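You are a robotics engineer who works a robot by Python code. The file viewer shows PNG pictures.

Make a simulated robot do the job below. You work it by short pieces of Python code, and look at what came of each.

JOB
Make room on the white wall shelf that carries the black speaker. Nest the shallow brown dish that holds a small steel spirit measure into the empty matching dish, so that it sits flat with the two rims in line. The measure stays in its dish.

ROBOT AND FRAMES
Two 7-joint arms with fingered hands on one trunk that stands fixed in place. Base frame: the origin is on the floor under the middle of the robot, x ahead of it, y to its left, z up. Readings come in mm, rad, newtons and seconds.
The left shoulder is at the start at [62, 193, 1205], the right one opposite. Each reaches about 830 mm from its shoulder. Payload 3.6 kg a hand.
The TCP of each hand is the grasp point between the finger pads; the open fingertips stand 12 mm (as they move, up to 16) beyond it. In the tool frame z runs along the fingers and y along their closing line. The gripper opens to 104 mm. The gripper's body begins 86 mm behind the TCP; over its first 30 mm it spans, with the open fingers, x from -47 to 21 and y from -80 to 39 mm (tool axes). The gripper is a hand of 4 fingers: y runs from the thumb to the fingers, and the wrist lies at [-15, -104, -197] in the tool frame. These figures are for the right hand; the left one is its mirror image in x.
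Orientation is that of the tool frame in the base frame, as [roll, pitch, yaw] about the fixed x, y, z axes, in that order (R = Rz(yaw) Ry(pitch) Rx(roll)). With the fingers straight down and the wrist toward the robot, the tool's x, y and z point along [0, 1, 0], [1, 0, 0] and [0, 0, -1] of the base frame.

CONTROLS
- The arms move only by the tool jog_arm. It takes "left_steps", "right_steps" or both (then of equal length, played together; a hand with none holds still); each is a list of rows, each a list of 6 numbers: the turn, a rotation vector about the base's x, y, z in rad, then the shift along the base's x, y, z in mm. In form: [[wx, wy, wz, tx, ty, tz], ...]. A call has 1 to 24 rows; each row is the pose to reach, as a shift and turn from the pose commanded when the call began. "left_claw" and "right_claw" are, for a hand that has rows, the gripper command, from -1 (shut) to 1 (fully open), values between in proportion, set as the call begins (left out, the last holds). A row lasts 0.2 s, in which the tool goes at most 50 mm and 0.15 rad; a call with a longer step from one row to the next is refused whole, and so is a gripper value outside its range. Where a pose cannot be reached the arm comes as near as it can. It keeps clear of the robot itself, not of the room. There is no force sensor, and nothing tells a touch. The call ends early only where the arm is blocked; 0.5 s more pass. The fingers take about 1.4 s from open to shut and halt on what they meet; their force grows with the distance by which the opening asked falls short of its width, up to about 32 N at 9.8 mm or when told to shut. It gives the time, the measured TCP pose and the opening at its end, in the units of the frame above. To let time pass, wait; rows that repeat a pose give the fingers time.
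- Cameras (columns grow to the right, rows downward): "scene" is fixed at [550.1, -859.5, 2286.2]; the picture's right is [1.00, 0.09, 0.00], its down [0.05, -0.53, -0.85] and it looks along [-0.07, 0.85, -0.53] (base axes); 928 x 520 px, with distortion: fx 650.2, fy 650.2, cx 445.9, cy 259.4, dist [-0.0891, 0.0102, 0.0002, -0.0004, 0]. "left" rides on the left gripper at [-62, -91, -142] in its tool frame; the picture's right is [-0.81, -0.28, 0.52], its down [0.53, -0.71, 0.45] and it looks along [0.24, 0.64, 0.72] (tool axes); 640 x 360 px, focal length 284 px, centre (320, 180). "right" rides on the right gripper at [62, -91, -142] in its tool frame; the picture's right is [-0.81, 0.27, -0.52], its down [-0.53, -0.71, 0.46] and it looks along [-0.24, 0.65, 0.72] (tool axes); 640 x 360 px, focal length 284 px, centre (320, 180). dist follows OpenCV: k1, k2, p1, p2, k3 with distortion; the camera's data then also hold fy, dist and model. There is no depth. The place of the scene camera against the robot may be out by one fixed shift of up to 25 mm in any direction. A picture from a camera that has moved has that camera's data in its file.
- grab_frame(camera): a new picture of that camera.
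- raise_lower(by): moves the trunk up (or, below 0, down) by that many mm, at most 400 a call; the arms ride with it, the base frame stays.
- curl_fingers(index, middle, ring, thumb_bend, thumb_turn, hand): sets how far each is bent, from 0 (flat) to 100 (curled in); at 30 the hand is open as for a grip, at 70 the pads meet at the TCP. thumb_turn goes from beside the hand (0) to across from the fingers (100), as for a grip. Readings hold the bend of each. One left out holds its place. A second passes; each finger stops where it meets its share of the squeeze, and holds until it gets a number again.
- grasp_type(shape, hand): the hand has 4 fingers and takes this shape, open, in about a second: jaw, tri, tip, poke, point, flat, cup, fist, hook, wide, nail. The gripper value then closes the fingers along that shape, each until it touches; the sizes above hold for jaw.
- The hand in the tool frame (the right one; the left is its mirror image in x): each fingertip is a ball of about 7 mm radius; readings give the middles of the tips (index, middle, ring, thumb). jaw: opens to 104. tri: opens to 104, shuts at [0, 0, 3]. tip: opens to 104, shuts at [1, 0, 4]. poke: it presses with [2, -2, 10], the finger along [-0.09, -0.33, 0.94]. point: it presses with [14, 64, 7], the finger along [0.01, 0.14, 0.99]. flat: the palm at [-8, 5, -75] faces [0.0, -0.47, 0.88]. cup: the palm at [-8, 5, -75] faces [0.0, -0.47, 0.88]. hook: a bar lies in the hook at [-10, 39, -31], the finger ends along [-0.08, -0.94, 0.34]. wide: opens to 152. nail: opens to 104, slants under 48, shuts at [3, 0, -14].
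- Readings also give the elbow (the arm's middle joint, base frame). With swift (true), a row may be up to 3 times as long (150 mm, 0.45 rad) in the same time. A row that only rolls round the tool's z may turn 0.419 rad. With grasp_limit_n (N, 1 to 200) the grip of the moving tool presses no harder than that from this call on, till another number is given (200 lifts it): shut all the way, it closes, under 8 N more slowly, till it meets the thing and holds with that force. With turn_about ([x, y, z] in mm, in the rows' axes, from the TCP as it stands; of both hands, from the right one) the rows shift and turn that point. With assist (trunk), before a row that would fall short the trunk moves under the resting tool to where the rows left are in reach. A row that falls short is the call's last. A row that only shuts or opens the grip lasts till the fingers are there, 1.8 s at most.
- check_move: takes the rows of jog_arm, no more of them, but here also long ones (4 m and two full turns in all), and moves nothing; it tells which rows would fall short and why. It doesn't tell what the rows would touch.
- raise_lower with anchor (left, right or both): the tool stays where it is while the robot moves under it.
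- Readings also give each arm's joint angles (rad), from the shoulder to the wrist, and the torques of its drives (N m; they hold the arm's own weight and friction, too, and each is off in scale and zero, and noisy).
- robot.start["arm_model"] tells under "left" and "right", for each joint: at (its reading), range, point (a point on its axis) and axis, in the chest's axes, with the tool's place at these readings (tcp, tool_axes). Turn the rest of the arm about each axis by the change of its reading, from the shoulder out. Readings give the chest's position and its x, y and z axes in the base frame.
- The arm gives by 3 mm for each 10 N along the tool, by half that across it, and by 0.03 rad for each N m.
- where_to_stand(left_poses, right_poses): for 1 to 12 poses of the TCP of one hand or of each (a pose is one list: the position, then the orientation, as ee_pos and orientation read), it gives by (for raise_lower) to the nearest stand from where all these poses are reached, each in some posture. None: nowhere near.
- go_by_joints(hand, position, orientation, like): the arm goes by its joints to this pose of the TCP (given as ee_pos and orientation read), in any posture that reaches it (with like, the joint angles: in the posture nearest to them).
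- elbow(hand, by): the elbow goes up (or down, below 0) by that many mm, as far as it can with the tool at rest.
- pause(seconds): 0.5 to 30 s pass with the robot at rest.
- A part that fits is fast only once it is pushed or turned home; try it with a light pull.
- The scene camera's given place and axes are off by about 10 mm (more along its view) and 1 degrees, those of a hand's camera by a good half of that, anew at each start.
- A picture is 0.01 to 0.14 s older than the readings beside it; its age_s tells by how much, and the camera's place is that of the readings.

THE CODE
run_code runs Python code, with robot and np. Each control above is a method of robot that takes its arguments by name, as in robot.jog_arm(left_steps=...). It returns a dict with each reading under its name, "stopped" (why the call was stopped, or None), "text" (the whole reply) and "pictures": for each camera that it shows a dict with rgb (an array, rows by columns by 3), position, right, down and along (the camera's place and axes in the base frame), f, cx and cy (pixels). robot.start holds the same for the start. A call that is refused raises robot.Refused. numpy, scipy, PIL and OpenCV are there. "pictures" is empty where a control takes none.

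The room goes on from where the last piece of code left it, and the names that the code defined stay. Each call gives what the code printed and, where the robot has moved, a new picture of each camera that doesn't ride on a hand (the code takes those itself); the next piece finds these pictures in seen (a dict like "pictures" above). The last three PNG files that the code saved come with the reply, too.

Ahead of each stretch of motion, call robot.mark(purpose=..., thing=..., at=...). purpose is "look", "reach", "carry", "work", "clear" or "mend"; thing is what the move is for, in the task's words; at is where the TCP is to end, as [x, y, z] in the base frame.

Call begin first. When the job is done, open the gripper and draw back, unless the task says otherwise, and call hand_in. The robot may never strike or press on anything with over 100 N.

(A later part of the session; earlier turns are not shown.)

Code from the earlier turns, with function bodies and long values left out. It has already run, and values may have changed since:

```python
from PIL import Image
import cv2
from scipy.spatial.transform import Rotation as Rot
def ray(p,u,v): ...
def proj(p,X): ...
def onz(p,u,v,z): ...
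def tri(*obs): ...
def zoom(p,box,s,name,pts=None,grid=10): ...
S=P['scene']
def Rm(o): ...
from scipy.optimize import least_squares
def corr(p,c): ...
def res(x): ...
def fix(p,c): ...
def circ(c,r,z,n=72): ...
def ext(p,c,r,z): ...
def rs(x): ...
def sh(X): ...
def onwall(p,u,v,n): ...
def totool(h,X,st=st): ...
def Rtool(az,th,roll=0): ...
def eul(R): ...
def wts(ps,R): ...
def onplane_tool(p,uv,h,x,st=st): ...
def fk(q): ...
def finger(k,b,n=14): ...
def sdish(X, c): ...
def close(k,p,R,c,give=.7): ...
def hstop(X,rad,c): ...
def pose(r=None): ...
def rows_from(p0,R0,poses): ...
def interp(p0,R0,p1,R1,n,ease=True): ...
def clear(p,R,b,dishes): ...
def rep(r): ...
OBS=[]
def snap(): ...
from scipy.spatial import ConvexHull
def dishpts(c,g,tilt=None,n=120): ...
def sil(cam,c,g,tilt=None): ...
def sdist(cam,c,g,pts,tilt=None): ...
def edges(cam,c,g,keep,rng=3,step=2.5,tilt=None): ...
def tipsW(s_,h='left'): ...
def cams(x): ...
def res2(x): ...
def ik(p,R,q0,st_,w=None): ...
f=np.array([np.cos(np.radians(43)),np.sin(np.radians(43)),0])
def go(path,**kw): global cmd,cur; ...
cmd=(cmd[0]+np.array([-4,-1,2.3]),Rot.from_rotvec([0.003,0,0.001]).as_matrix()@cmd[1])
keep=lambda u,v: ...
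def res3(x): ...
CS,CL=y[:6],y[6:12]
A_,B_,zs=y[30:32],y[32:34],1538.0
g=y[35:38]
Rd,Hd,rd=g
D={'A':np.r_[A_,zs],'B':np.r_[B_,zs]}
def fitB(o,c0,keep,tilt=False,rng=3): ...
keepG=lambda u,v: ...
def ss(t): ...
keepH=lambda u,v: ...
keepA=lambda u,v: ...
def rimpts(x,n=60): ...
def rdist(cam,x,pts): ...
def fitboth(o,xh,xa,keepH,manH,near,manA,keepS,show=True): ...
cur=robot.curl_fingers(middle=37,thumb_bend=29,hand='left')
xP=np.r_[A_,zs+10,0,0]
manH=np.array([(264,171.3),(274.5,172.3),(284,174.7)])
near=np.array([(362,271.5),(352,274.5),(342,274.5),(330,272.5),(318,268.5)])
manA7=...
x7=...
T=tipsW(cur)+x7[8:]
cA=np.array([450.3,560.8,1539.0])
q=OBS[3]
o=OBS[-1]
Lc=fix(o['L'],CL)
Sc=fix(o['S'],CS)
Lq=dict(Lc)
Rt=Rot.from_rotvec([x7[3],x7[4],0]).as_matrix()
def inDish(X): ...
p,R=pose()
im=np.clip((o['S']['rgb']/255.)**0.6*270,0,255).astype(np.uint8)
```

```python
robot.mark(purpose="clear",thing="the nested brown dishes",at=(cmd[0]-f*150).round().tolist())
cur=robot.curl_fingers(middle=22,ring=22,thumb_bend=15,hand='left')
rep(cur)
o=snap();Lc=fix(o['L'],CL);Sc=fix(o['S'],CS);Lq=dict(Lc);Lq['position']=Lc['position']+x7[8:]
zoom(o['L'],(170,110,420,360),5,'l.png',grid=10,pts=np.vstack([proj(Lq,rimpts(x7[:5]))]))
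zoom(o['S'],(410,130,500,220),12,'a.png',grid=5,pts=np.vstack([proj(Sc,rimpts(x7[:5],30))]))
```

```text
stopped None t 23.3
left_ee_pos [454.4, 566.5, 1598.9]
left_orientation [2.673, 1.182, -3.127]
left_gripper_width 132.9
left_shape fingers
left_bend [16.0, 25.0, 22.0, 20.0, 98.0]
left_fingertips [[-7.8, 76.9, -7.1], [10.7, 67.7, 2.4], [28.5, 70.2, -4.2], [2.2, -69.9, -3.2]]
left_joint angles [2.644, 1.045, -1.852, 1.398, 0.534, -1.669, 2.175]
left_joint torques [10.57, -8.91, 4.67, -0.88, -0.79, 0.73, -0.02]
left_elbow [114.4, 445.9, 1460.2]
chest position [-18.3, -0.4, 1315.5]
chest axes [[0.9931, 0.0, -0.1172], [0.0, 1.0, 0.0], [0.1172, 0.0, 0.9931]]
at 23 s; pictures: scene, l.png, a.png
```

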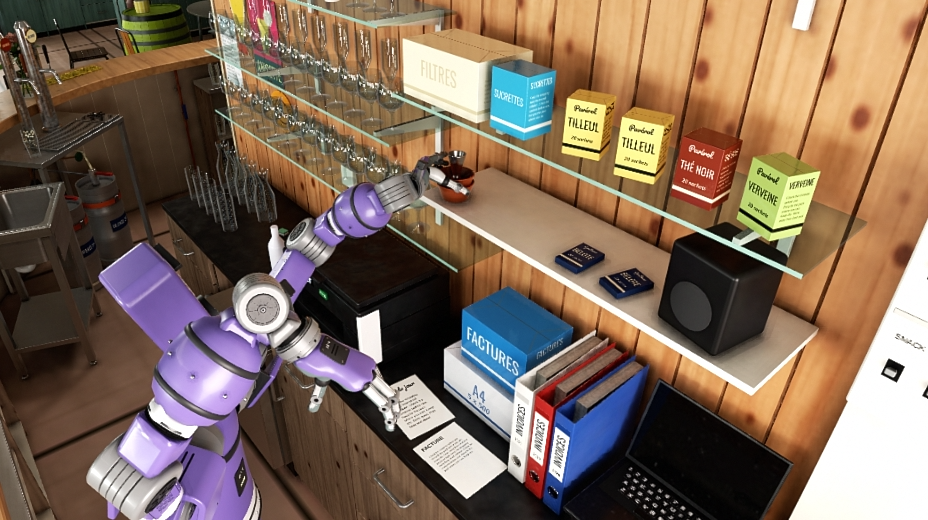

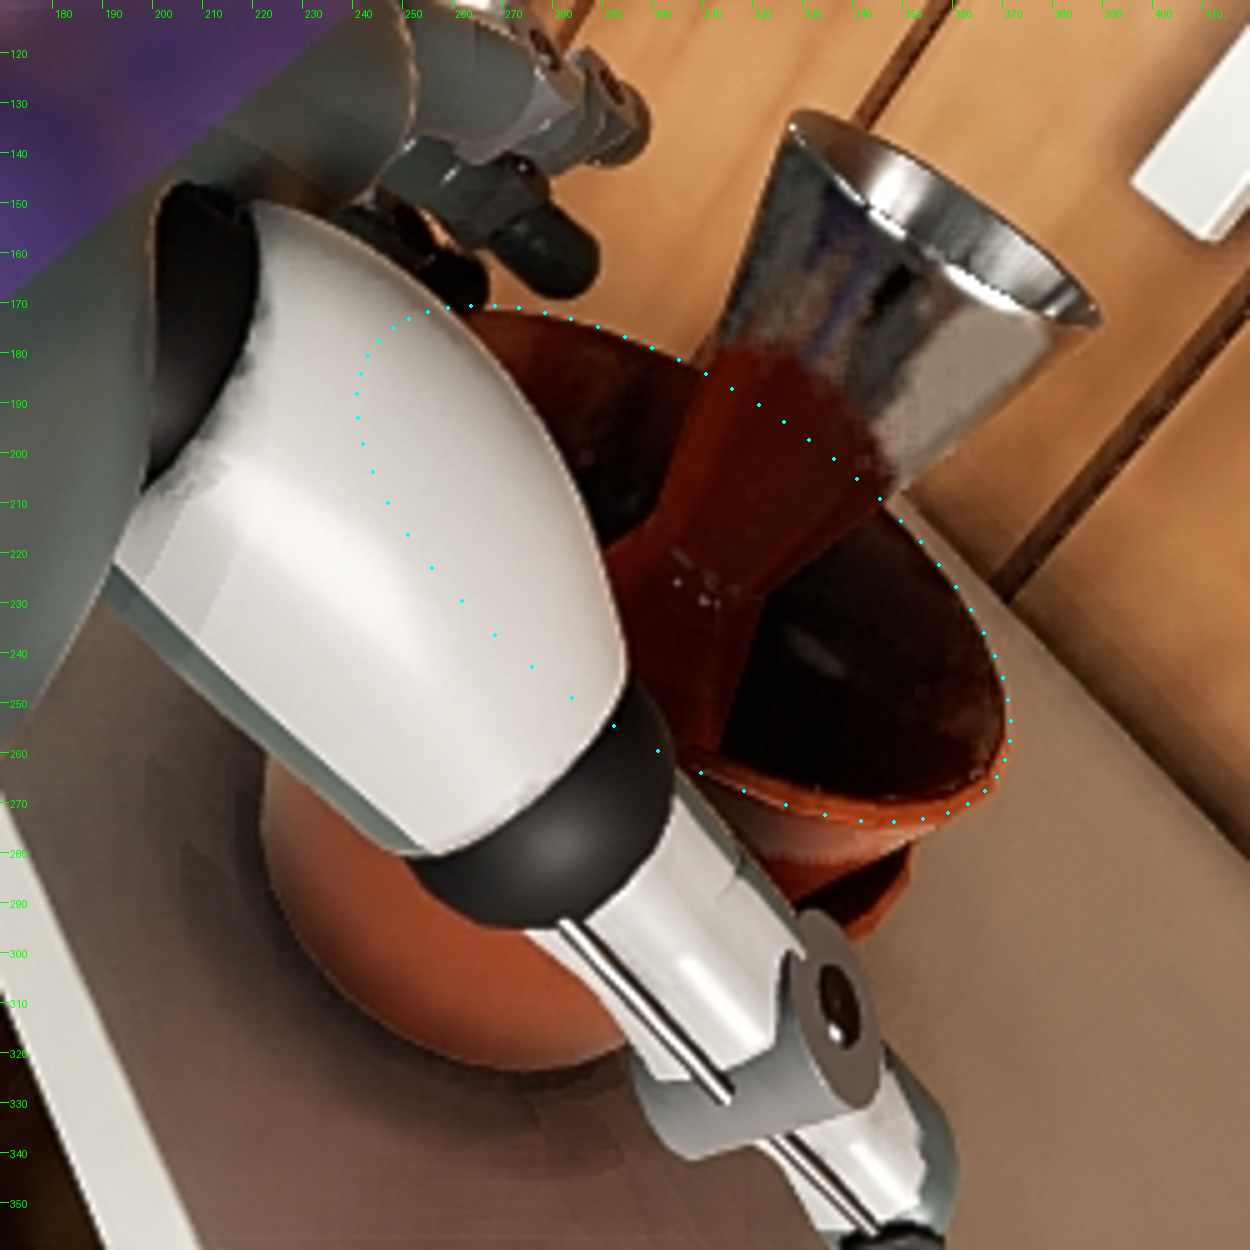

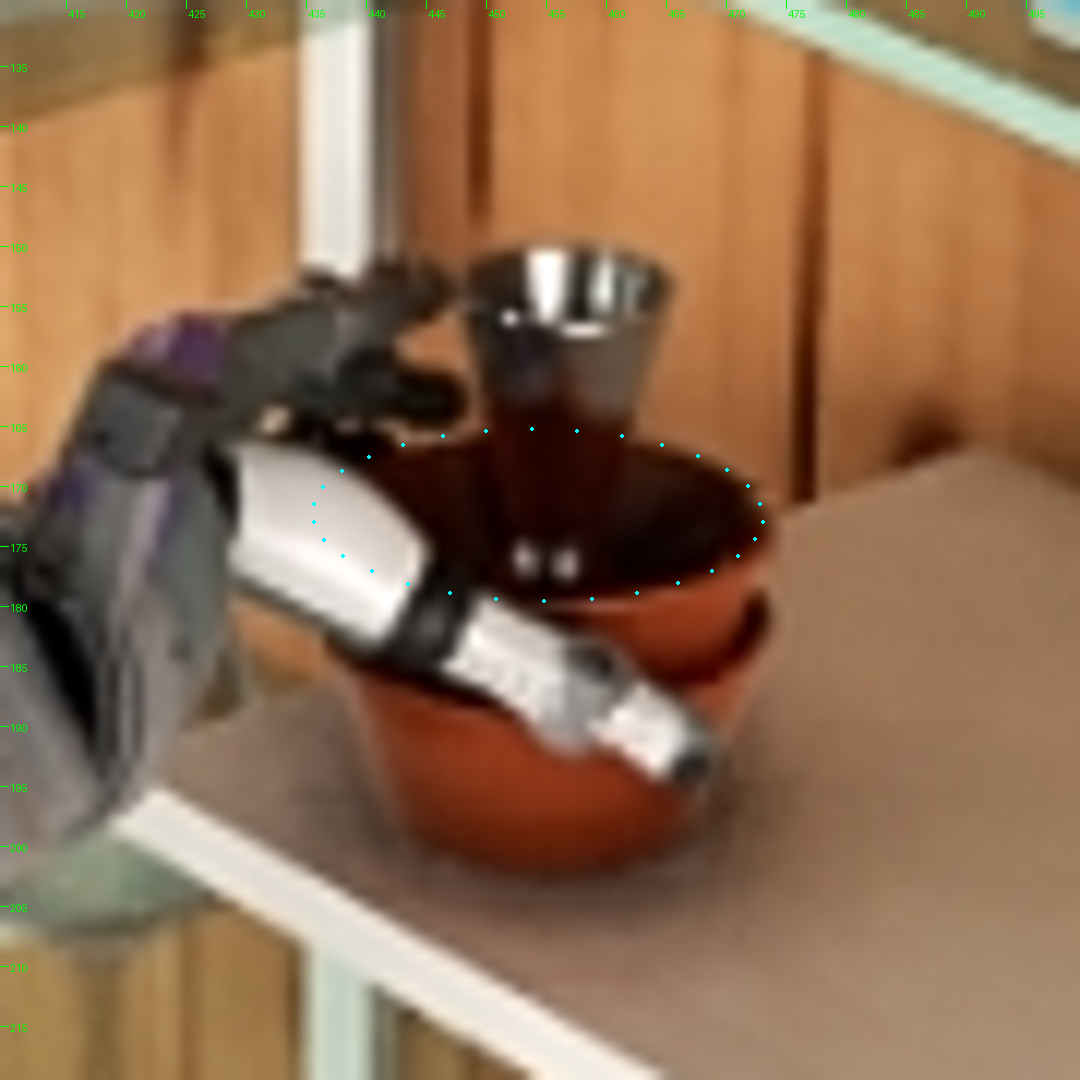

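```python
fb=np.array([np.cos(np.radians(32)),np.sin(np.radians(32)),0])
pb=cmd[0]-fb*130+[0,0,4]
path=interp(*cmd,pb,cmd[1],8)
bo2=dict(i=13.5,m=22,r=21,t=20)
print([clear(p+x7[8:],R,bo2,{'A':x7[5:8],'U':x7[:3]}) for p,R in interp(*cmd,pb,cmd[1],16)])
ck=robot.check_move(left_steps=rows_from(*cmd,path))['text'];print(ck)
assert ck.startswith('every row')
robot.mark(purpose="clear",thing="the nested brown dishes",at=pb.round().tolist())
go(path)
o=snap();Lc=fix(o['L'],CL);Sc=fix(o['S'],CS)
c=proj(Lc,x7[:3]+[0,0,25])[0].astype(int); box=(c[0]-80,c[1]-80,c[0]+80,c[1]+70)
zoom(o['L'],box,8,'l.png',grid=10)
zoom(o['S'],(420,140,490,210),15,'a.png',grid=5)
```

```text
[{'A': 19.6, 'U': 13.3, 'shelf': 40.2}, {'A': 21.3, 'U': 15.3, 'shelf': 40.4}, {'A': 22.3, 'U': 15.7, 'shelf': 40.6}, {'A': 23.8, 'U': 17.0, 'shelf': 40.9}, {'A': 26.2, 'U': 19.6, 'shelf': 41.2}, {'A': 29.7, 'U': 23.3, 'shelf': 41.5}, {'A': 34.4, 'U': 28.3, 'shelf': 41.8}, {'A': 40.0, 'U': 34.3, 'shelf': 42.1}, {'A': 46.4, 'U': 40.9, 'shelf': 42.4}, {'A': 53.2, 'U': 48.1, 'shelf': 44.0}, {'A': 60.3, 'U': 55.3, 'shelf': 47.1}, {'A': 67.2, 'U': 62.5, 'shelf': 51.2}, {'A': 73.9, 'U': 69.2, 'shelf': 55.9}, {'A': 79.9, 'U': 75.4, 'shelf': 60.5}, {'A': 85.0, 'U': 80.6, 'shelf': 64.7}, {'A': 89.1, 'U': 84.8, 'shelf': 68.2}]
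every row is in reach
left fingertips at the last pose, as now bent (base frame): [[309.0, 562.0, 1625.0], [313.0, 558.0, 1603.0], [300.0, 557.0, 1589.0], [372.0, 432.0, 1589.0]]
stopped None t 27.9 pos [ 343.5  496.6 1602.2] err [-1.432  1.128  0.225] [ 0.003 -0.     0.   ]
left_bend [16.0, 22.0, 22.0, 17.0, 99.0]
left_fingertips [[-7.8, 76.9, -7.1], [11.6, 72.5, 2.3], [28.5, 70.2, -4.2], [1.9, -71.2, -2.6]]
left_joint angles [1.759, 0.227, 0.202, 1.848, -0.981, -1.758, 0.806]
left_joint torques [13.04, 0.82, -2.65, -0.9, 0.42, 1.04, 0.0]
chest position [-18.1, -0.5, 1315.4]
at 28 s; pictures: scene, l.png, a.png
```

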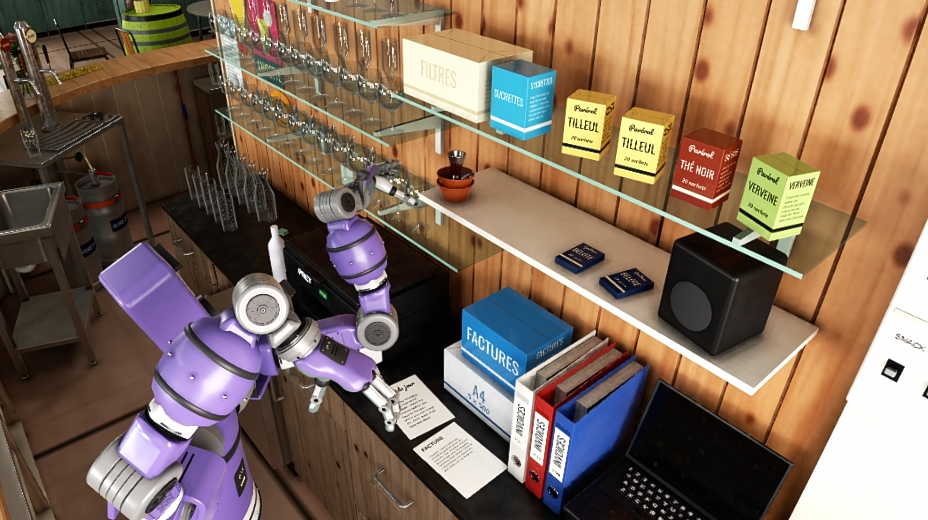

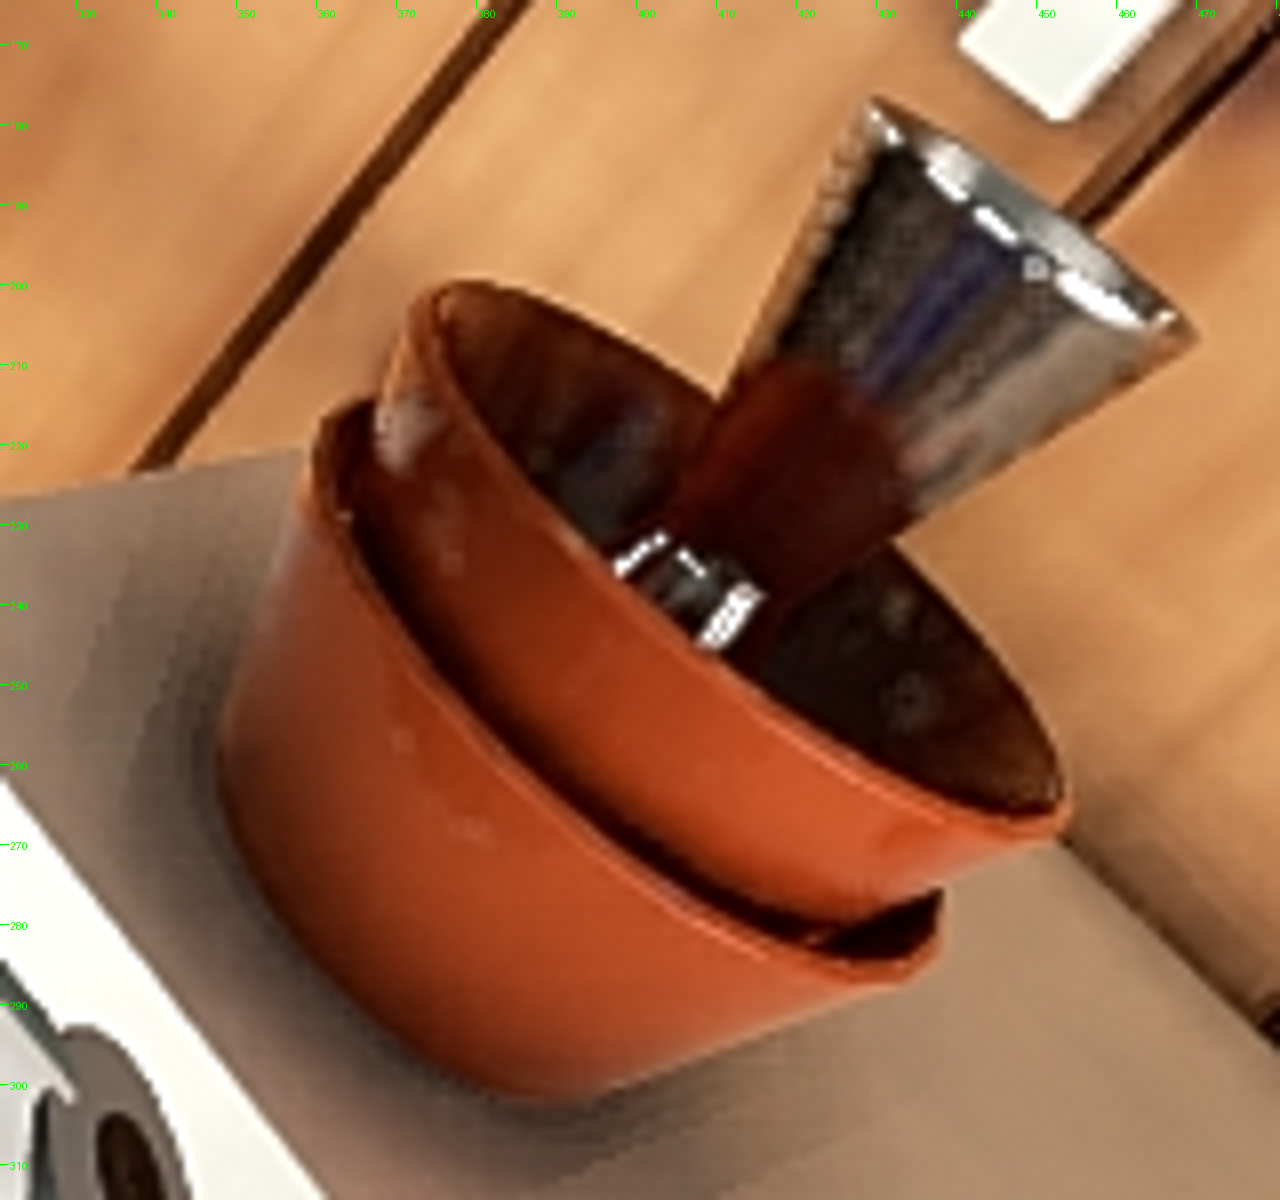

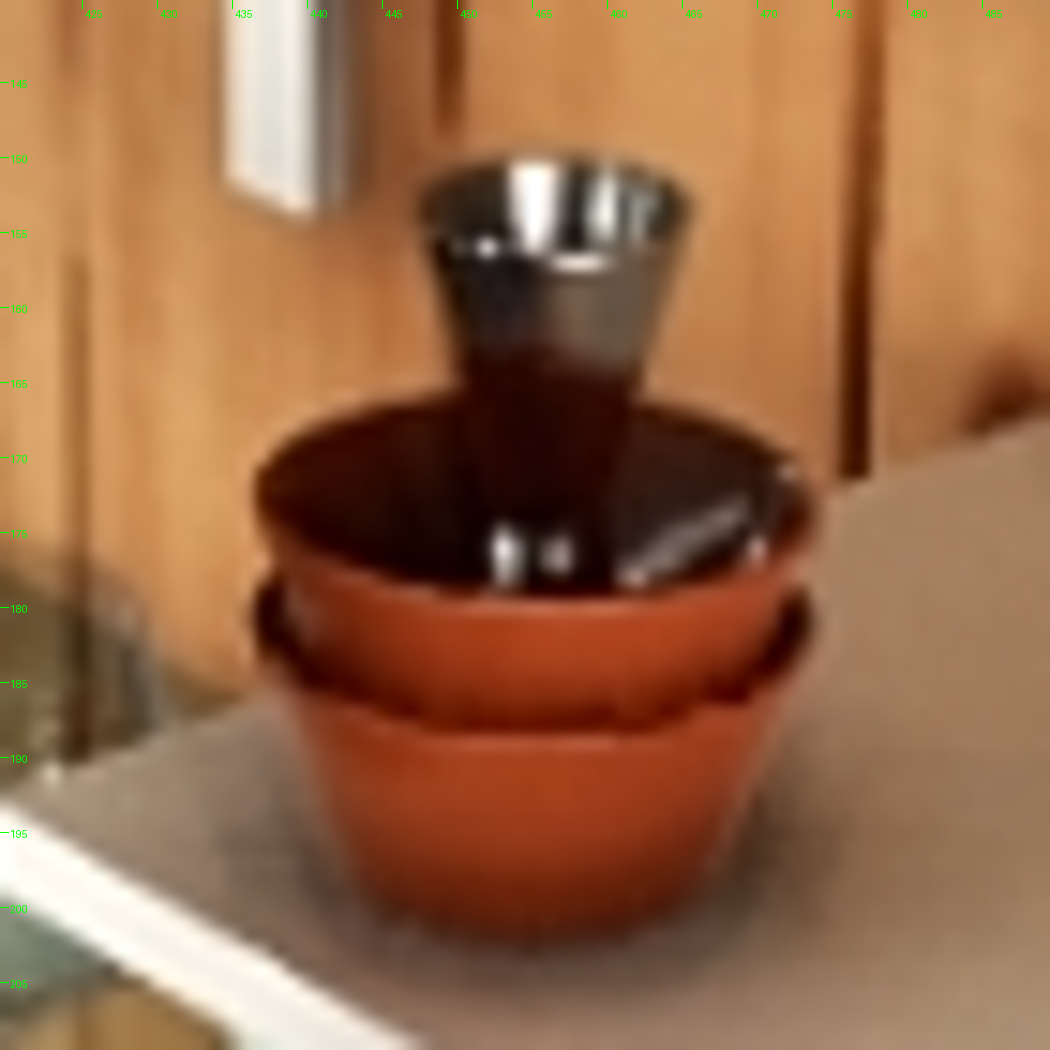

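```python
oF=o
fr=[robot.grab_frame(camera='left')['pictures']['left']['rgb'].astype(float) for _ in range(3)]
fs=[robot.grab_frame(camera='scene')['pictures']['scene']['rgb'].astype(float) for _ in range(3)]
Lc=dict(fix(o['L'],CL));Lc['rgb']=np.mean(fr,0).astype(np.uint8);Sc=dict(fix(o['S'],CS));Sc['rgb']=np.mean(fs,0).astype(np.uint8)
print(box,cur['left_elbow'])
def z8(*P_): return np.array([(box[0]+x/8-.5,box[1]+y/8-.5) for x,y in P_])
# outer silhouettes and the inner near edges of both rims
upS=z8((412,305),(440,283),(480,278),(560,305),(640,348),(705,392),(905,545),(980,620),(1040,705),(1071,790),(1060,830),(1000,860),(950,881),(395,350),(380,390))
upI=z8((462,375),(500,440),(550,505),(600,556),(740,678),(800,718),(900,775),(980,808),(1030,815))
loS=z8((322,415),(305,470),(280,545),(250,640),(218,750),(228,820),(290,930),(400,1040),(470,1087),(545,1103),(620,1085),(760,1032),(900,982),(938,945),(943,905))
loI=z8((352,540),(385,600),(440,670),(520,750),(600,822),(700,892),(780,938),(860,958))
upI_S=np.array([(420+x/15-.5,140+y/15-.5) for x,y in[(340,560),(400,583),(470,596),(540,599),(620,595),(690,579),(750,555)]])
loI_S=np.array([(420+x/15-.5,140+y/15-.5) for x,y in[(300,680),(350,706),(420,724),(520,733),(620,730),(700,712),(760,688)]])
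upS_S=np.array([(420+x/15-.5,140+y/15-.5) for x,y in[(254,495),(275,455),(330,418),(400,397),(660,402),(740,432),(795,470),(816,512)]])
loS_S=np.array([(420+x/15-.5,140+y/15-.5) for x,y in[(252,615),(812,620),(300,745),(345,860),(400,915),(470,938),(540,943),(620,935),(700,885),(760,760)]])
def idist(cam,x,pts,ri):
    X=circ((0,0),ri,0,120)@Rot.from_rotvec([x[3],x[4],0]).as_matrix().T+x[:3]+[0,0,Hd]
    h=ConvexHull(proj(cam,X)); return (pts@h.equations[:,:2].T+h.equations[:,2]).max(1)
def rF(x):
    U=x[:5];A=np.r_[x[5:8],0,0];ri=x[8];Lq=corr(Lc,x[9:15]);b=x[15]
    return np.r_[(sdist(Lq,U[:3],g,upS,U[3:])-b)/.5,idist(Lq,U,upI,ri)/.5,(sdist(Lq,A[:3],g,loS)-b)/.5,idist(Lq,A,loI,ri)/.5,
       sdist(Sc,U[:3],g,upS_S,U[3:])/.3,idist(Sc,U,upI_S,ri)/.3,sdist(Sc,A[:3],g,loS_S)/.3,idist(Sc,A,loI_S,ri)/.3,(x[7]-zs)/1,x[9:12]/2,x[12:15]/.005,b/.5]
sF=least_squares(rF,np.r_[x7[:8],41.5,np.zeros(7)],loss='soft_l1',x_scale='jac');xF=sF.x
sd=np.sqrt(np.diag(np.linalg.inv(sF.jac.T@sF.jac)))
print('upper',xF[:3],'tilt',np.degrees(xF[3:5]),np.degrees(sd[3:5]),'lower',xF[5:8],'rel',xF[:3]-xF[5:8],'ri',xF[8],xF[9:],np.sqrt((sF.fun**2).mean()))
Lq=corr(Lc,xF[9:15])
zoom(Lc,box,8,'l.png',grid=10,pts=np.vstack([proj(Lq,rimpts(xF[:5])),proj(Lq,rimpts(np.r_[xF[5:8],0,0]))]))
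d=np.abs(cv2.GaussianBlur(Sc['rgb'].astype(float),(0,0),1)-cv2.GaussianBlur(S['rgb'].astype(float),(0,0),1)).max(2)
Image.fromarray(np.clip(d*4,0,255).astype(np.uint8)).resize((1392,780)).save('a.png')
```

```text
(np.int64(321), np.int64(165), np.int64(481), np.int64(315)) [305.4, 269.6, 1359.1]
upper [ 451.791  564.589 1558.449] tilt [-3.142  0.356] [0.371 0.348] lower [ 452.138  564.069 1537.75 ] rel [-0.347  0.519 20.699] ri 42.97258533848928 [-0.421  1.864 -1.168  0.002  0.004  0.     0.512] 0.8500958602170002
at 28 s; pictures: l.png, a.png
```

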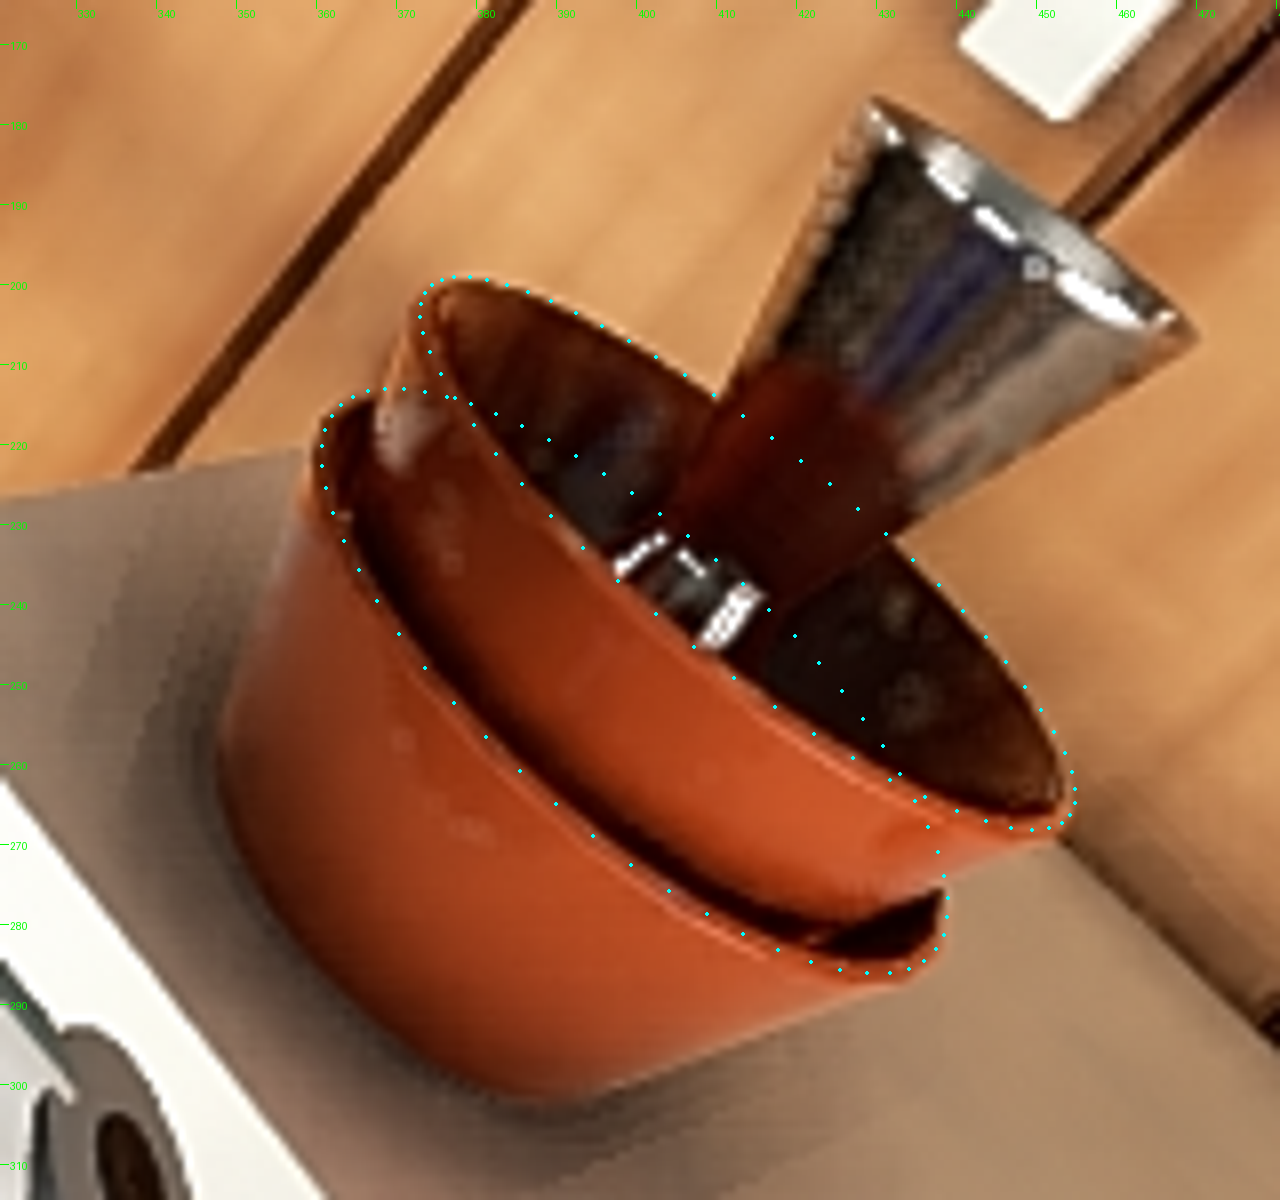

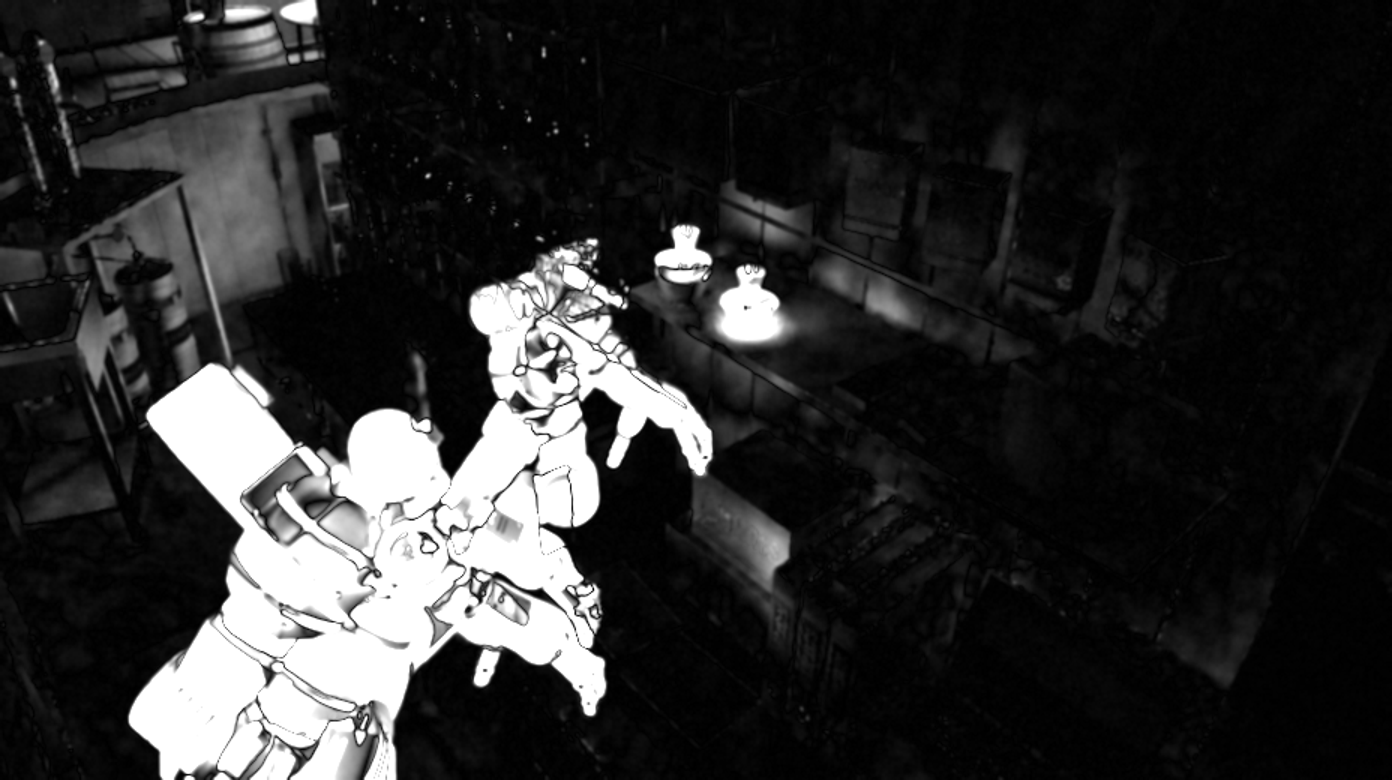

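```python
U=xF[:5]; RU=Rot.from_rotvec([U[3],U[4],0]).as_matrix(); rcU=U[:3]+[0,0,Hd]
a=np.radians(-95); out=np.array([np.cos(a),np.sin(a),0])
hp=rcU+RU@(43.2*out); print('high rim point',hp)
tt=np.array([2.1,-70.5,-2.9]); Rp=cmd[1]
bias=np.array([-0.5,1.5,0.3])   # reading minus command, as seen so far
def tcp_for(tip): return tip-Rp@tt-bias
pre=tcp_for(hp+[0,0,6.5+5]+out*0.0); print(pre,cmd[0])
N=8; path=[]
for i in range(1,N+1):
    t=i/N; p=cmd[0]+np.r_[(pre-cmd[0])[:2]*(.3*t+.7*ss(t)),(pre-cmd[0])[2]*ss(t/.7)]; path.append((p,Rp))
def jig(p,R):
    X=np.vstack([finger(k,bo2[k])[0] for k in 'imrt']);rad=np.concatenate([finger(k,bo2[k])[1] for k in 'imrt']);X=p+X@R.T
    return round(float((np.hypot(*(X[:,:2]-rcU[:2]-[2,3]).T)-22-rad).min()),1)
for p,R in path: print(np.round(p-cmd[0]),clear(p+bias,R,bo2,{'A':xF[5:8],'U':U[:3]+[0,0,2.4]}),jig(p+bias,R),np.round(sh(p+R@[-62,-91,-142])),np.round(sh(p+R@[-8,77,-7])))
print(robot.check_move(left_steps=rows_from(*cmd,path+[(pre+[0,-2,-9],Rp)]))['text'])
```

```text
high rim point [ 448.034  521.618 1604.919]
[ 421.424  583.991 1629.097] [ 344.932  495.472 1601.975]
[5. 6. 2.] {'A': 87.0, 'U': 83.4, 'shelf': 64.8} 108.4 [ 111. -201.  156.] [-26. -39.  89.]
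[14. 16.  8.] {'A': 80.6, 'U': 75.2, 'shelf': 61.5} 99.6 [ 110. -187.  162.] [-27. -25.  95.]
[26. 30. 15.] {'A': 67.5, 'U': 63.5, 'shelf': 61.6} 89.8 [ 109. -170.  169.] [-28.  -8. 102.]
[38. 44. 22.] {'A': 53.4, 'U': 45.4, 'shelf': 66.4} 71.2 [ 107. -150.  176.] [-29.  11. 109.]
[51. 59. 26.] {'A': 41.9, 'U': 28.7, 'shelf': 70.9} 52.7 [ 106. -131.  180.] [-31.  31. 113.]
[62. 72. 27.] {'A': 33.7, 'U': 15.1, 'shelf': 71.7} 36.4 [ 105. -113.  181.] [-32.  48. 114.]
[71. 83. 27.] {'A': 30.4, 'U': 7.9, 'shelf': 71.7} 24.3 [ 104. -100.  181.] [-33.  62. 114.]
[76. 89. 27.] {'A': 30.2, 'U': 7.1, 'shelf': 71.7} 17.6 [103. -92. 181.] [-34.  70. 114.]
every row is in reach
left fingertips at the last pose, as now bent (base frame): [[385.0, 648.0, 1643.0], [387.0, 648.0, 1622.0], [376.0, 644.0, 1607.0], [449.0, 519.0, 1607.0]]
at 28 s; pictures: scene
```

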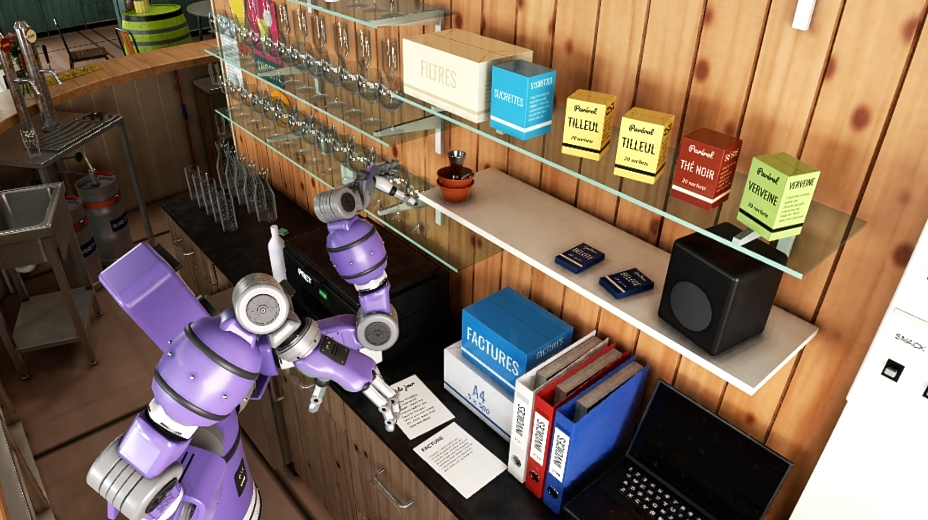

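```python
robot.mark(purpose="mend",thing="the high side of the upper brown dish's rim, to seat it flat",at=(pre+[0,-2,-8]).round().tolist())
go(path)
o=snap();Lc=fix(o['L'],CL);Sc=fix(o['S'],CS);oP0=o
T=tipsW(cur);print('thumb',T[3],'rel to rim point',T[3]-hp)
zoom(o['L'],(250,160,480,360),5,'l.png',grid=10,pts=np.vstack([proj(Lc,rimpts(U)),proj(Lc,T[3])]))
zoom(o['S'],(420,140,490,210),15,'a.png',grid=5,pts=np.vstack([proj(Sc,T[3]),proj(Sc,hp)]))
```

```text
stopped None t 30.0 pos [ 420.7  585.1 1630. ] err [-0.724  1.109  0.903] [ 0.001  0.001 -0.   ]
left_bend [16.0, 22.0, 22.0, 17.0, 99.0]
left_fingertips [[-7.8, 76.9, -7.1], [11.6, 72.5, 2.3], [28.5, 70.2, -4.2], [1.9, -71.2, -2.6]]
left_joint angles [1.871, 0.328, 0.278, 1.351, -0.895, -1.457, 1.038]
left_joint torques [14.94, -0.36, -2.88, 1.45, 0.31, 1.24, 0.01]
chest position [-18.1, -0.5, 1315.4]
thumb [ 448.402  520.745 1616.932] rel to rim point [ 0.368 -0.874 12.012]
at 30 s; pictures: scene, l.png, a.png
```

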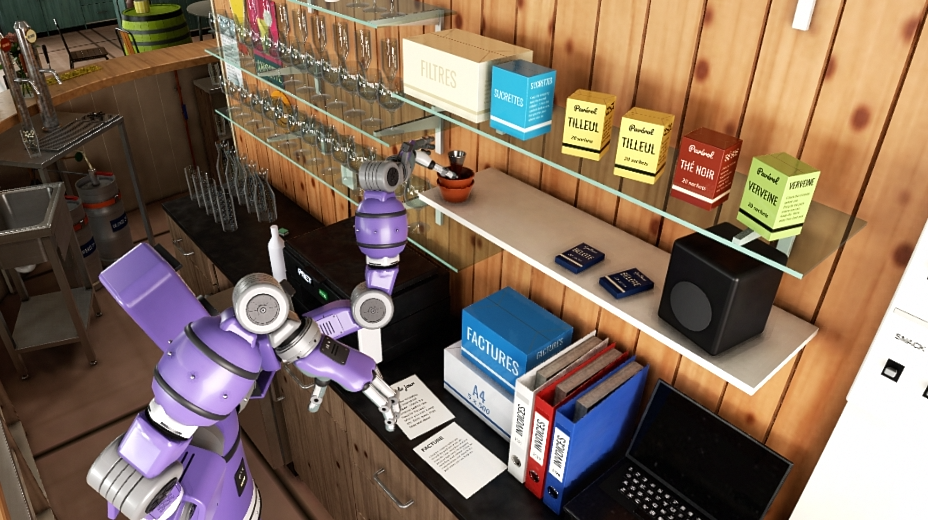

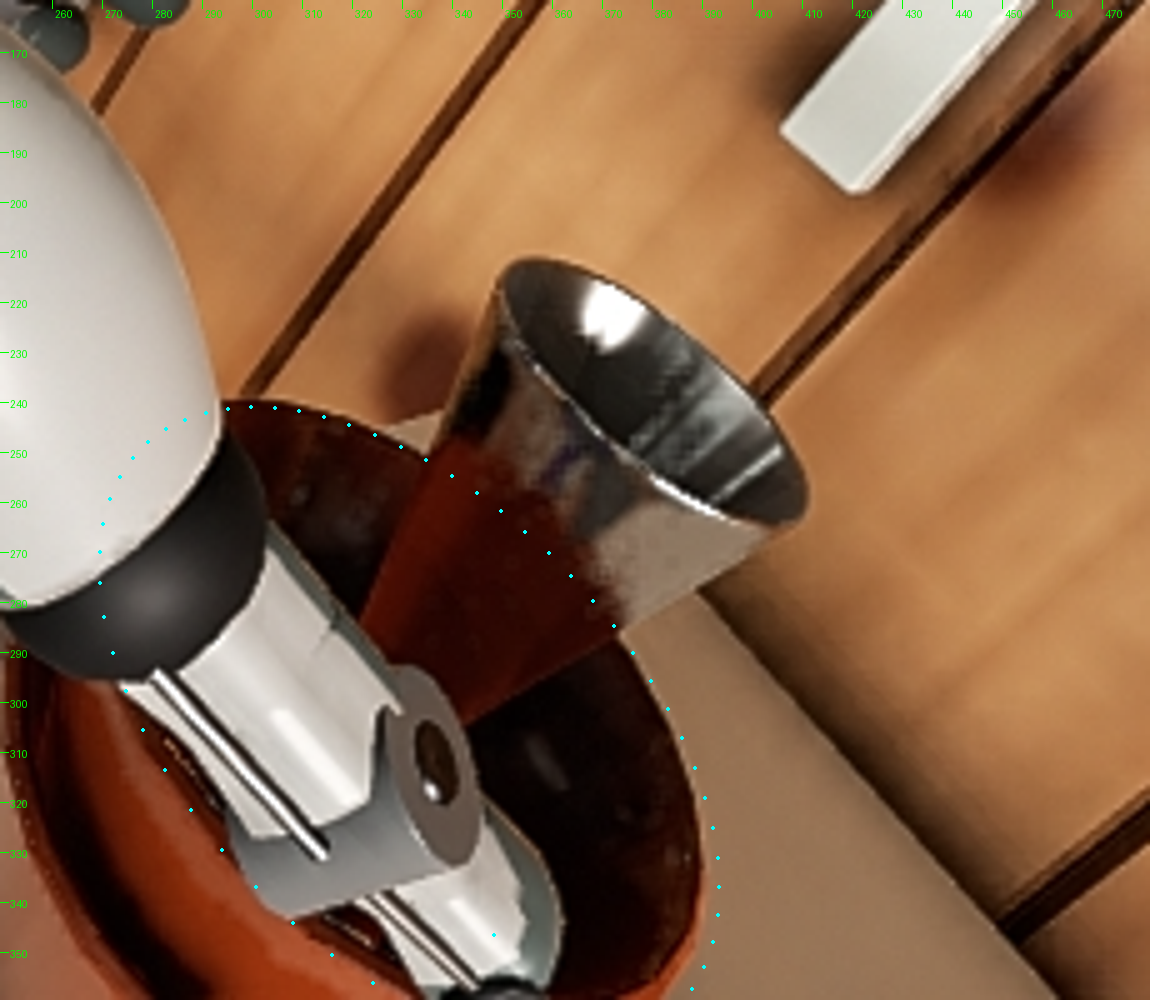

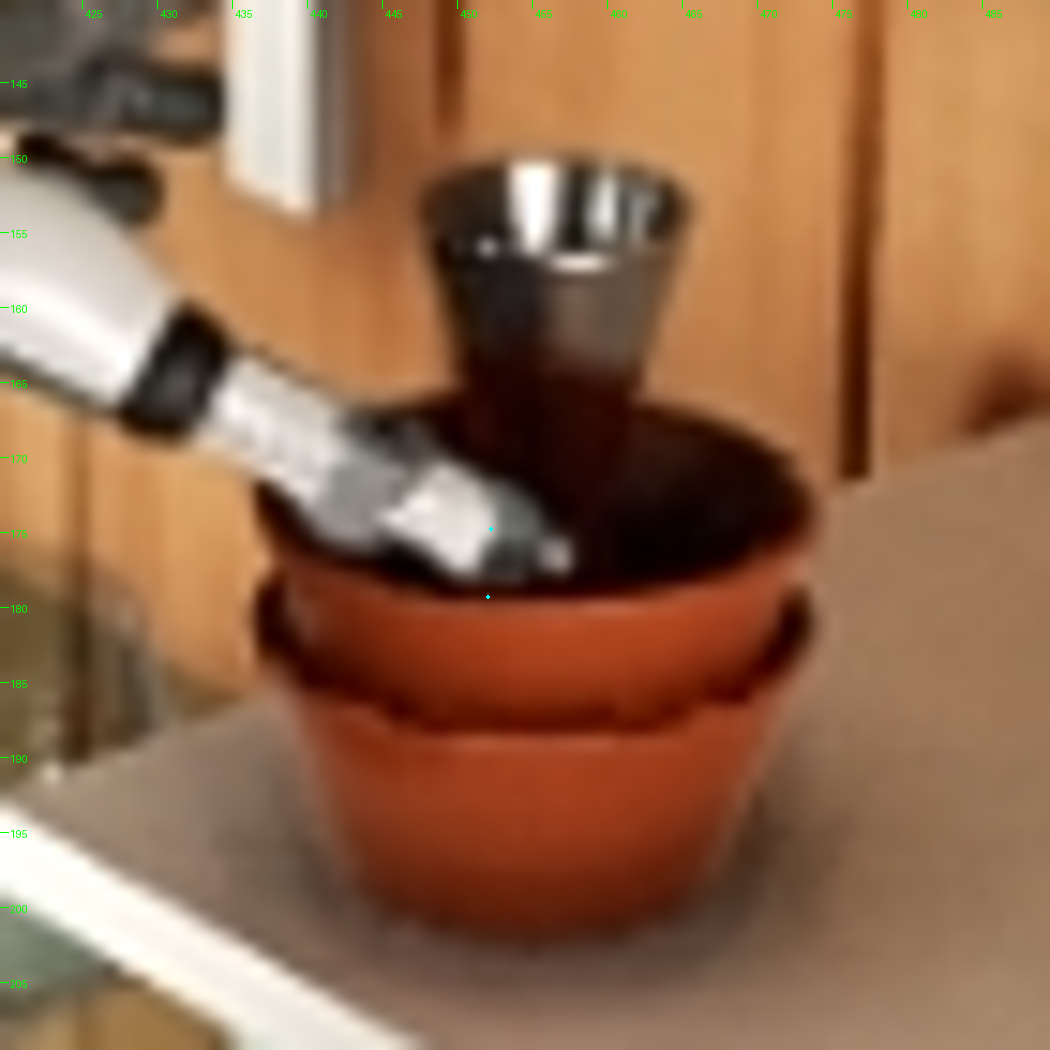

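```python
keepP=lambda u,v:(296<u<333 and v<256) or (u>376 and 290<v<352)
eP=edges(Lc,U[:3],g,keepP,5,2,tilt=U[3:])
nearI=np.array([(282,304.3),(293.5,322),(316,340.5),(326,348.5)])
def rP(x):
    Lq=dict(Lc);Lq['position']=Lc['position']+x
    return np.r_[sdist(Lq,U[:3],g,eP,U[3:])/.5,idist(Lq,U,nearI,42.2)/.8,x/3]
sP=least_squares(rP,np.zeros(3),loss='soft_l1');print(sP.x,np.round(sP.fun,1))
th=T[3]+sP.x; q=(th-rcU)@RU;print('thumb radial, height, az',np.hypot(q[0],q[1]),q[2],np.degrees(np.arctan2(q[1],q[0])))
Lq=dict(Lc);Lq['position']=Lc['position']+sP.x
print(tri((Sc,451.7,174.3),(Lq,346.5,345))[0]-hp)
zoom(np.clip((o['L']['rgb']/255.)**0.6*270,0,255).astype(np.uint8),(250,200,430,360),7,'l.png',grid=10,pts=np.vstack([proj(Lq,rimpts(U)),eP,nearI]))
```

```text
[ 1.255 -2.199  0.368] [-0.2 -0.4 -0.3 -0.4  0.2  0.6 -0.3  0.1 -0.4 -0.  -0.3  0.6  0.2 -0.1 -0.2 -0.1  0.1  0.2  0.5  0.4  0.5  0.3 -0.  -0.1 -0.4 -0.  -0.   0.3  0.5  0.2 -0.
 -0.2 -0.  -0.   0.2  0.6  0.2 -0.2  0.2  0.  -0.3 -0.4  0.1 -0.2 -0.5 -0.3 -0.8 -0.8 -0.4 -0.1 -0.2  2.6  2.   0.3  1.1 -1.5 -0.   0.4 -0.7  0.1]
thumb radial, height, az 46.83542444136601 12.202912945444535 -92.71439637013125
[-0.739 -4.291 14.635]
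at 30 s; pictures: l.png
```

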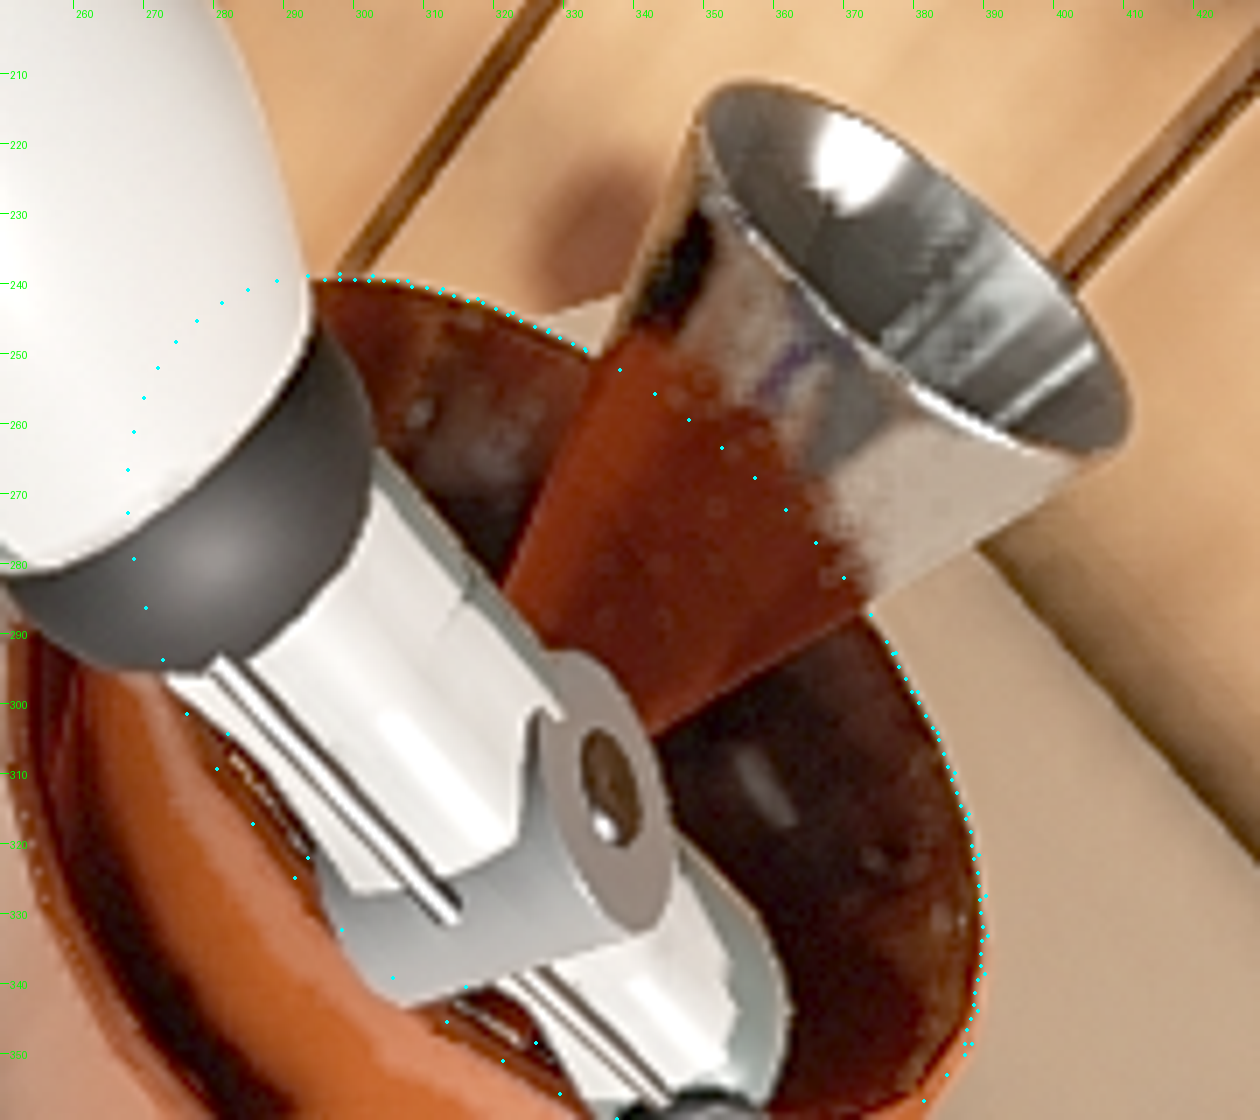

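```python
p0=cmd[0].copy()
path=[(p0+d,Rp) for d in np.array([[0.2,2.0,-1.8],[0.3,3.6,-4.2],[0.3,3.6,-5.8],[0.2,2.9,-7.2],[0.1,2.2,-8.4]])]
go(path)
def measure(o,U0):
    Lc=fix(o['L'],CL);Sc=fix(o['S'],CS)
    zoom(np.clip((o['L']['rgb']/255.)**0.6*270,0,255).astype(np.uint8),(250,200,430,360),7,'l.png',grid=10)
    a=np.hstack([oF['S']['rgb'][143:207,430:480],o['S']['rgb'][143:207,430:480]])
    Image.fromarray(a).resize((1500,960),Image.BICUBIC).save('a.png')
o=snap();measure(o,U)
Lc=fix(o['L'],CL);Lq=dict(Lc);Lq['position']=Lc['position']+sP.x
zoom(np.clip((o['L']['rgb']/255.)**0.6*270,0,255).astype(np.uint8),(245,190,425,360),7,'l.png',grid=10,pts=np.vstack([proj(Lq,rimpts(U)),proj(Lq,rimpts(np.r_[xF[5:8],0,0]))]))
```

```text
stopped None t 31.5 pos [ 422.5  587.1 1620.1] err [ 0.976  0.909 -0.597] [-0.004 -0.     0.   ]
left_bend [16.0, 22.0, 22.0, 24.0, 97.0]
left_fingertips [[-7.8, 76.9, -7.1], [11.6, 72.5, 2.3], [28.5, 70.2, -4.2], [0.4, -67.6, -2.0]]
left_joint angles [1.843, 0.328, 0.29, 1.381, -0.89, -1.457, 1.037]
left_joint torques [13.86, 0.09, -2.83, 1.78, 0.26, 1.2, -0.11]
chest position [-18.1, -0.5, 1315.3]
at 31 s; pictures: scene, a.png, l.png
```

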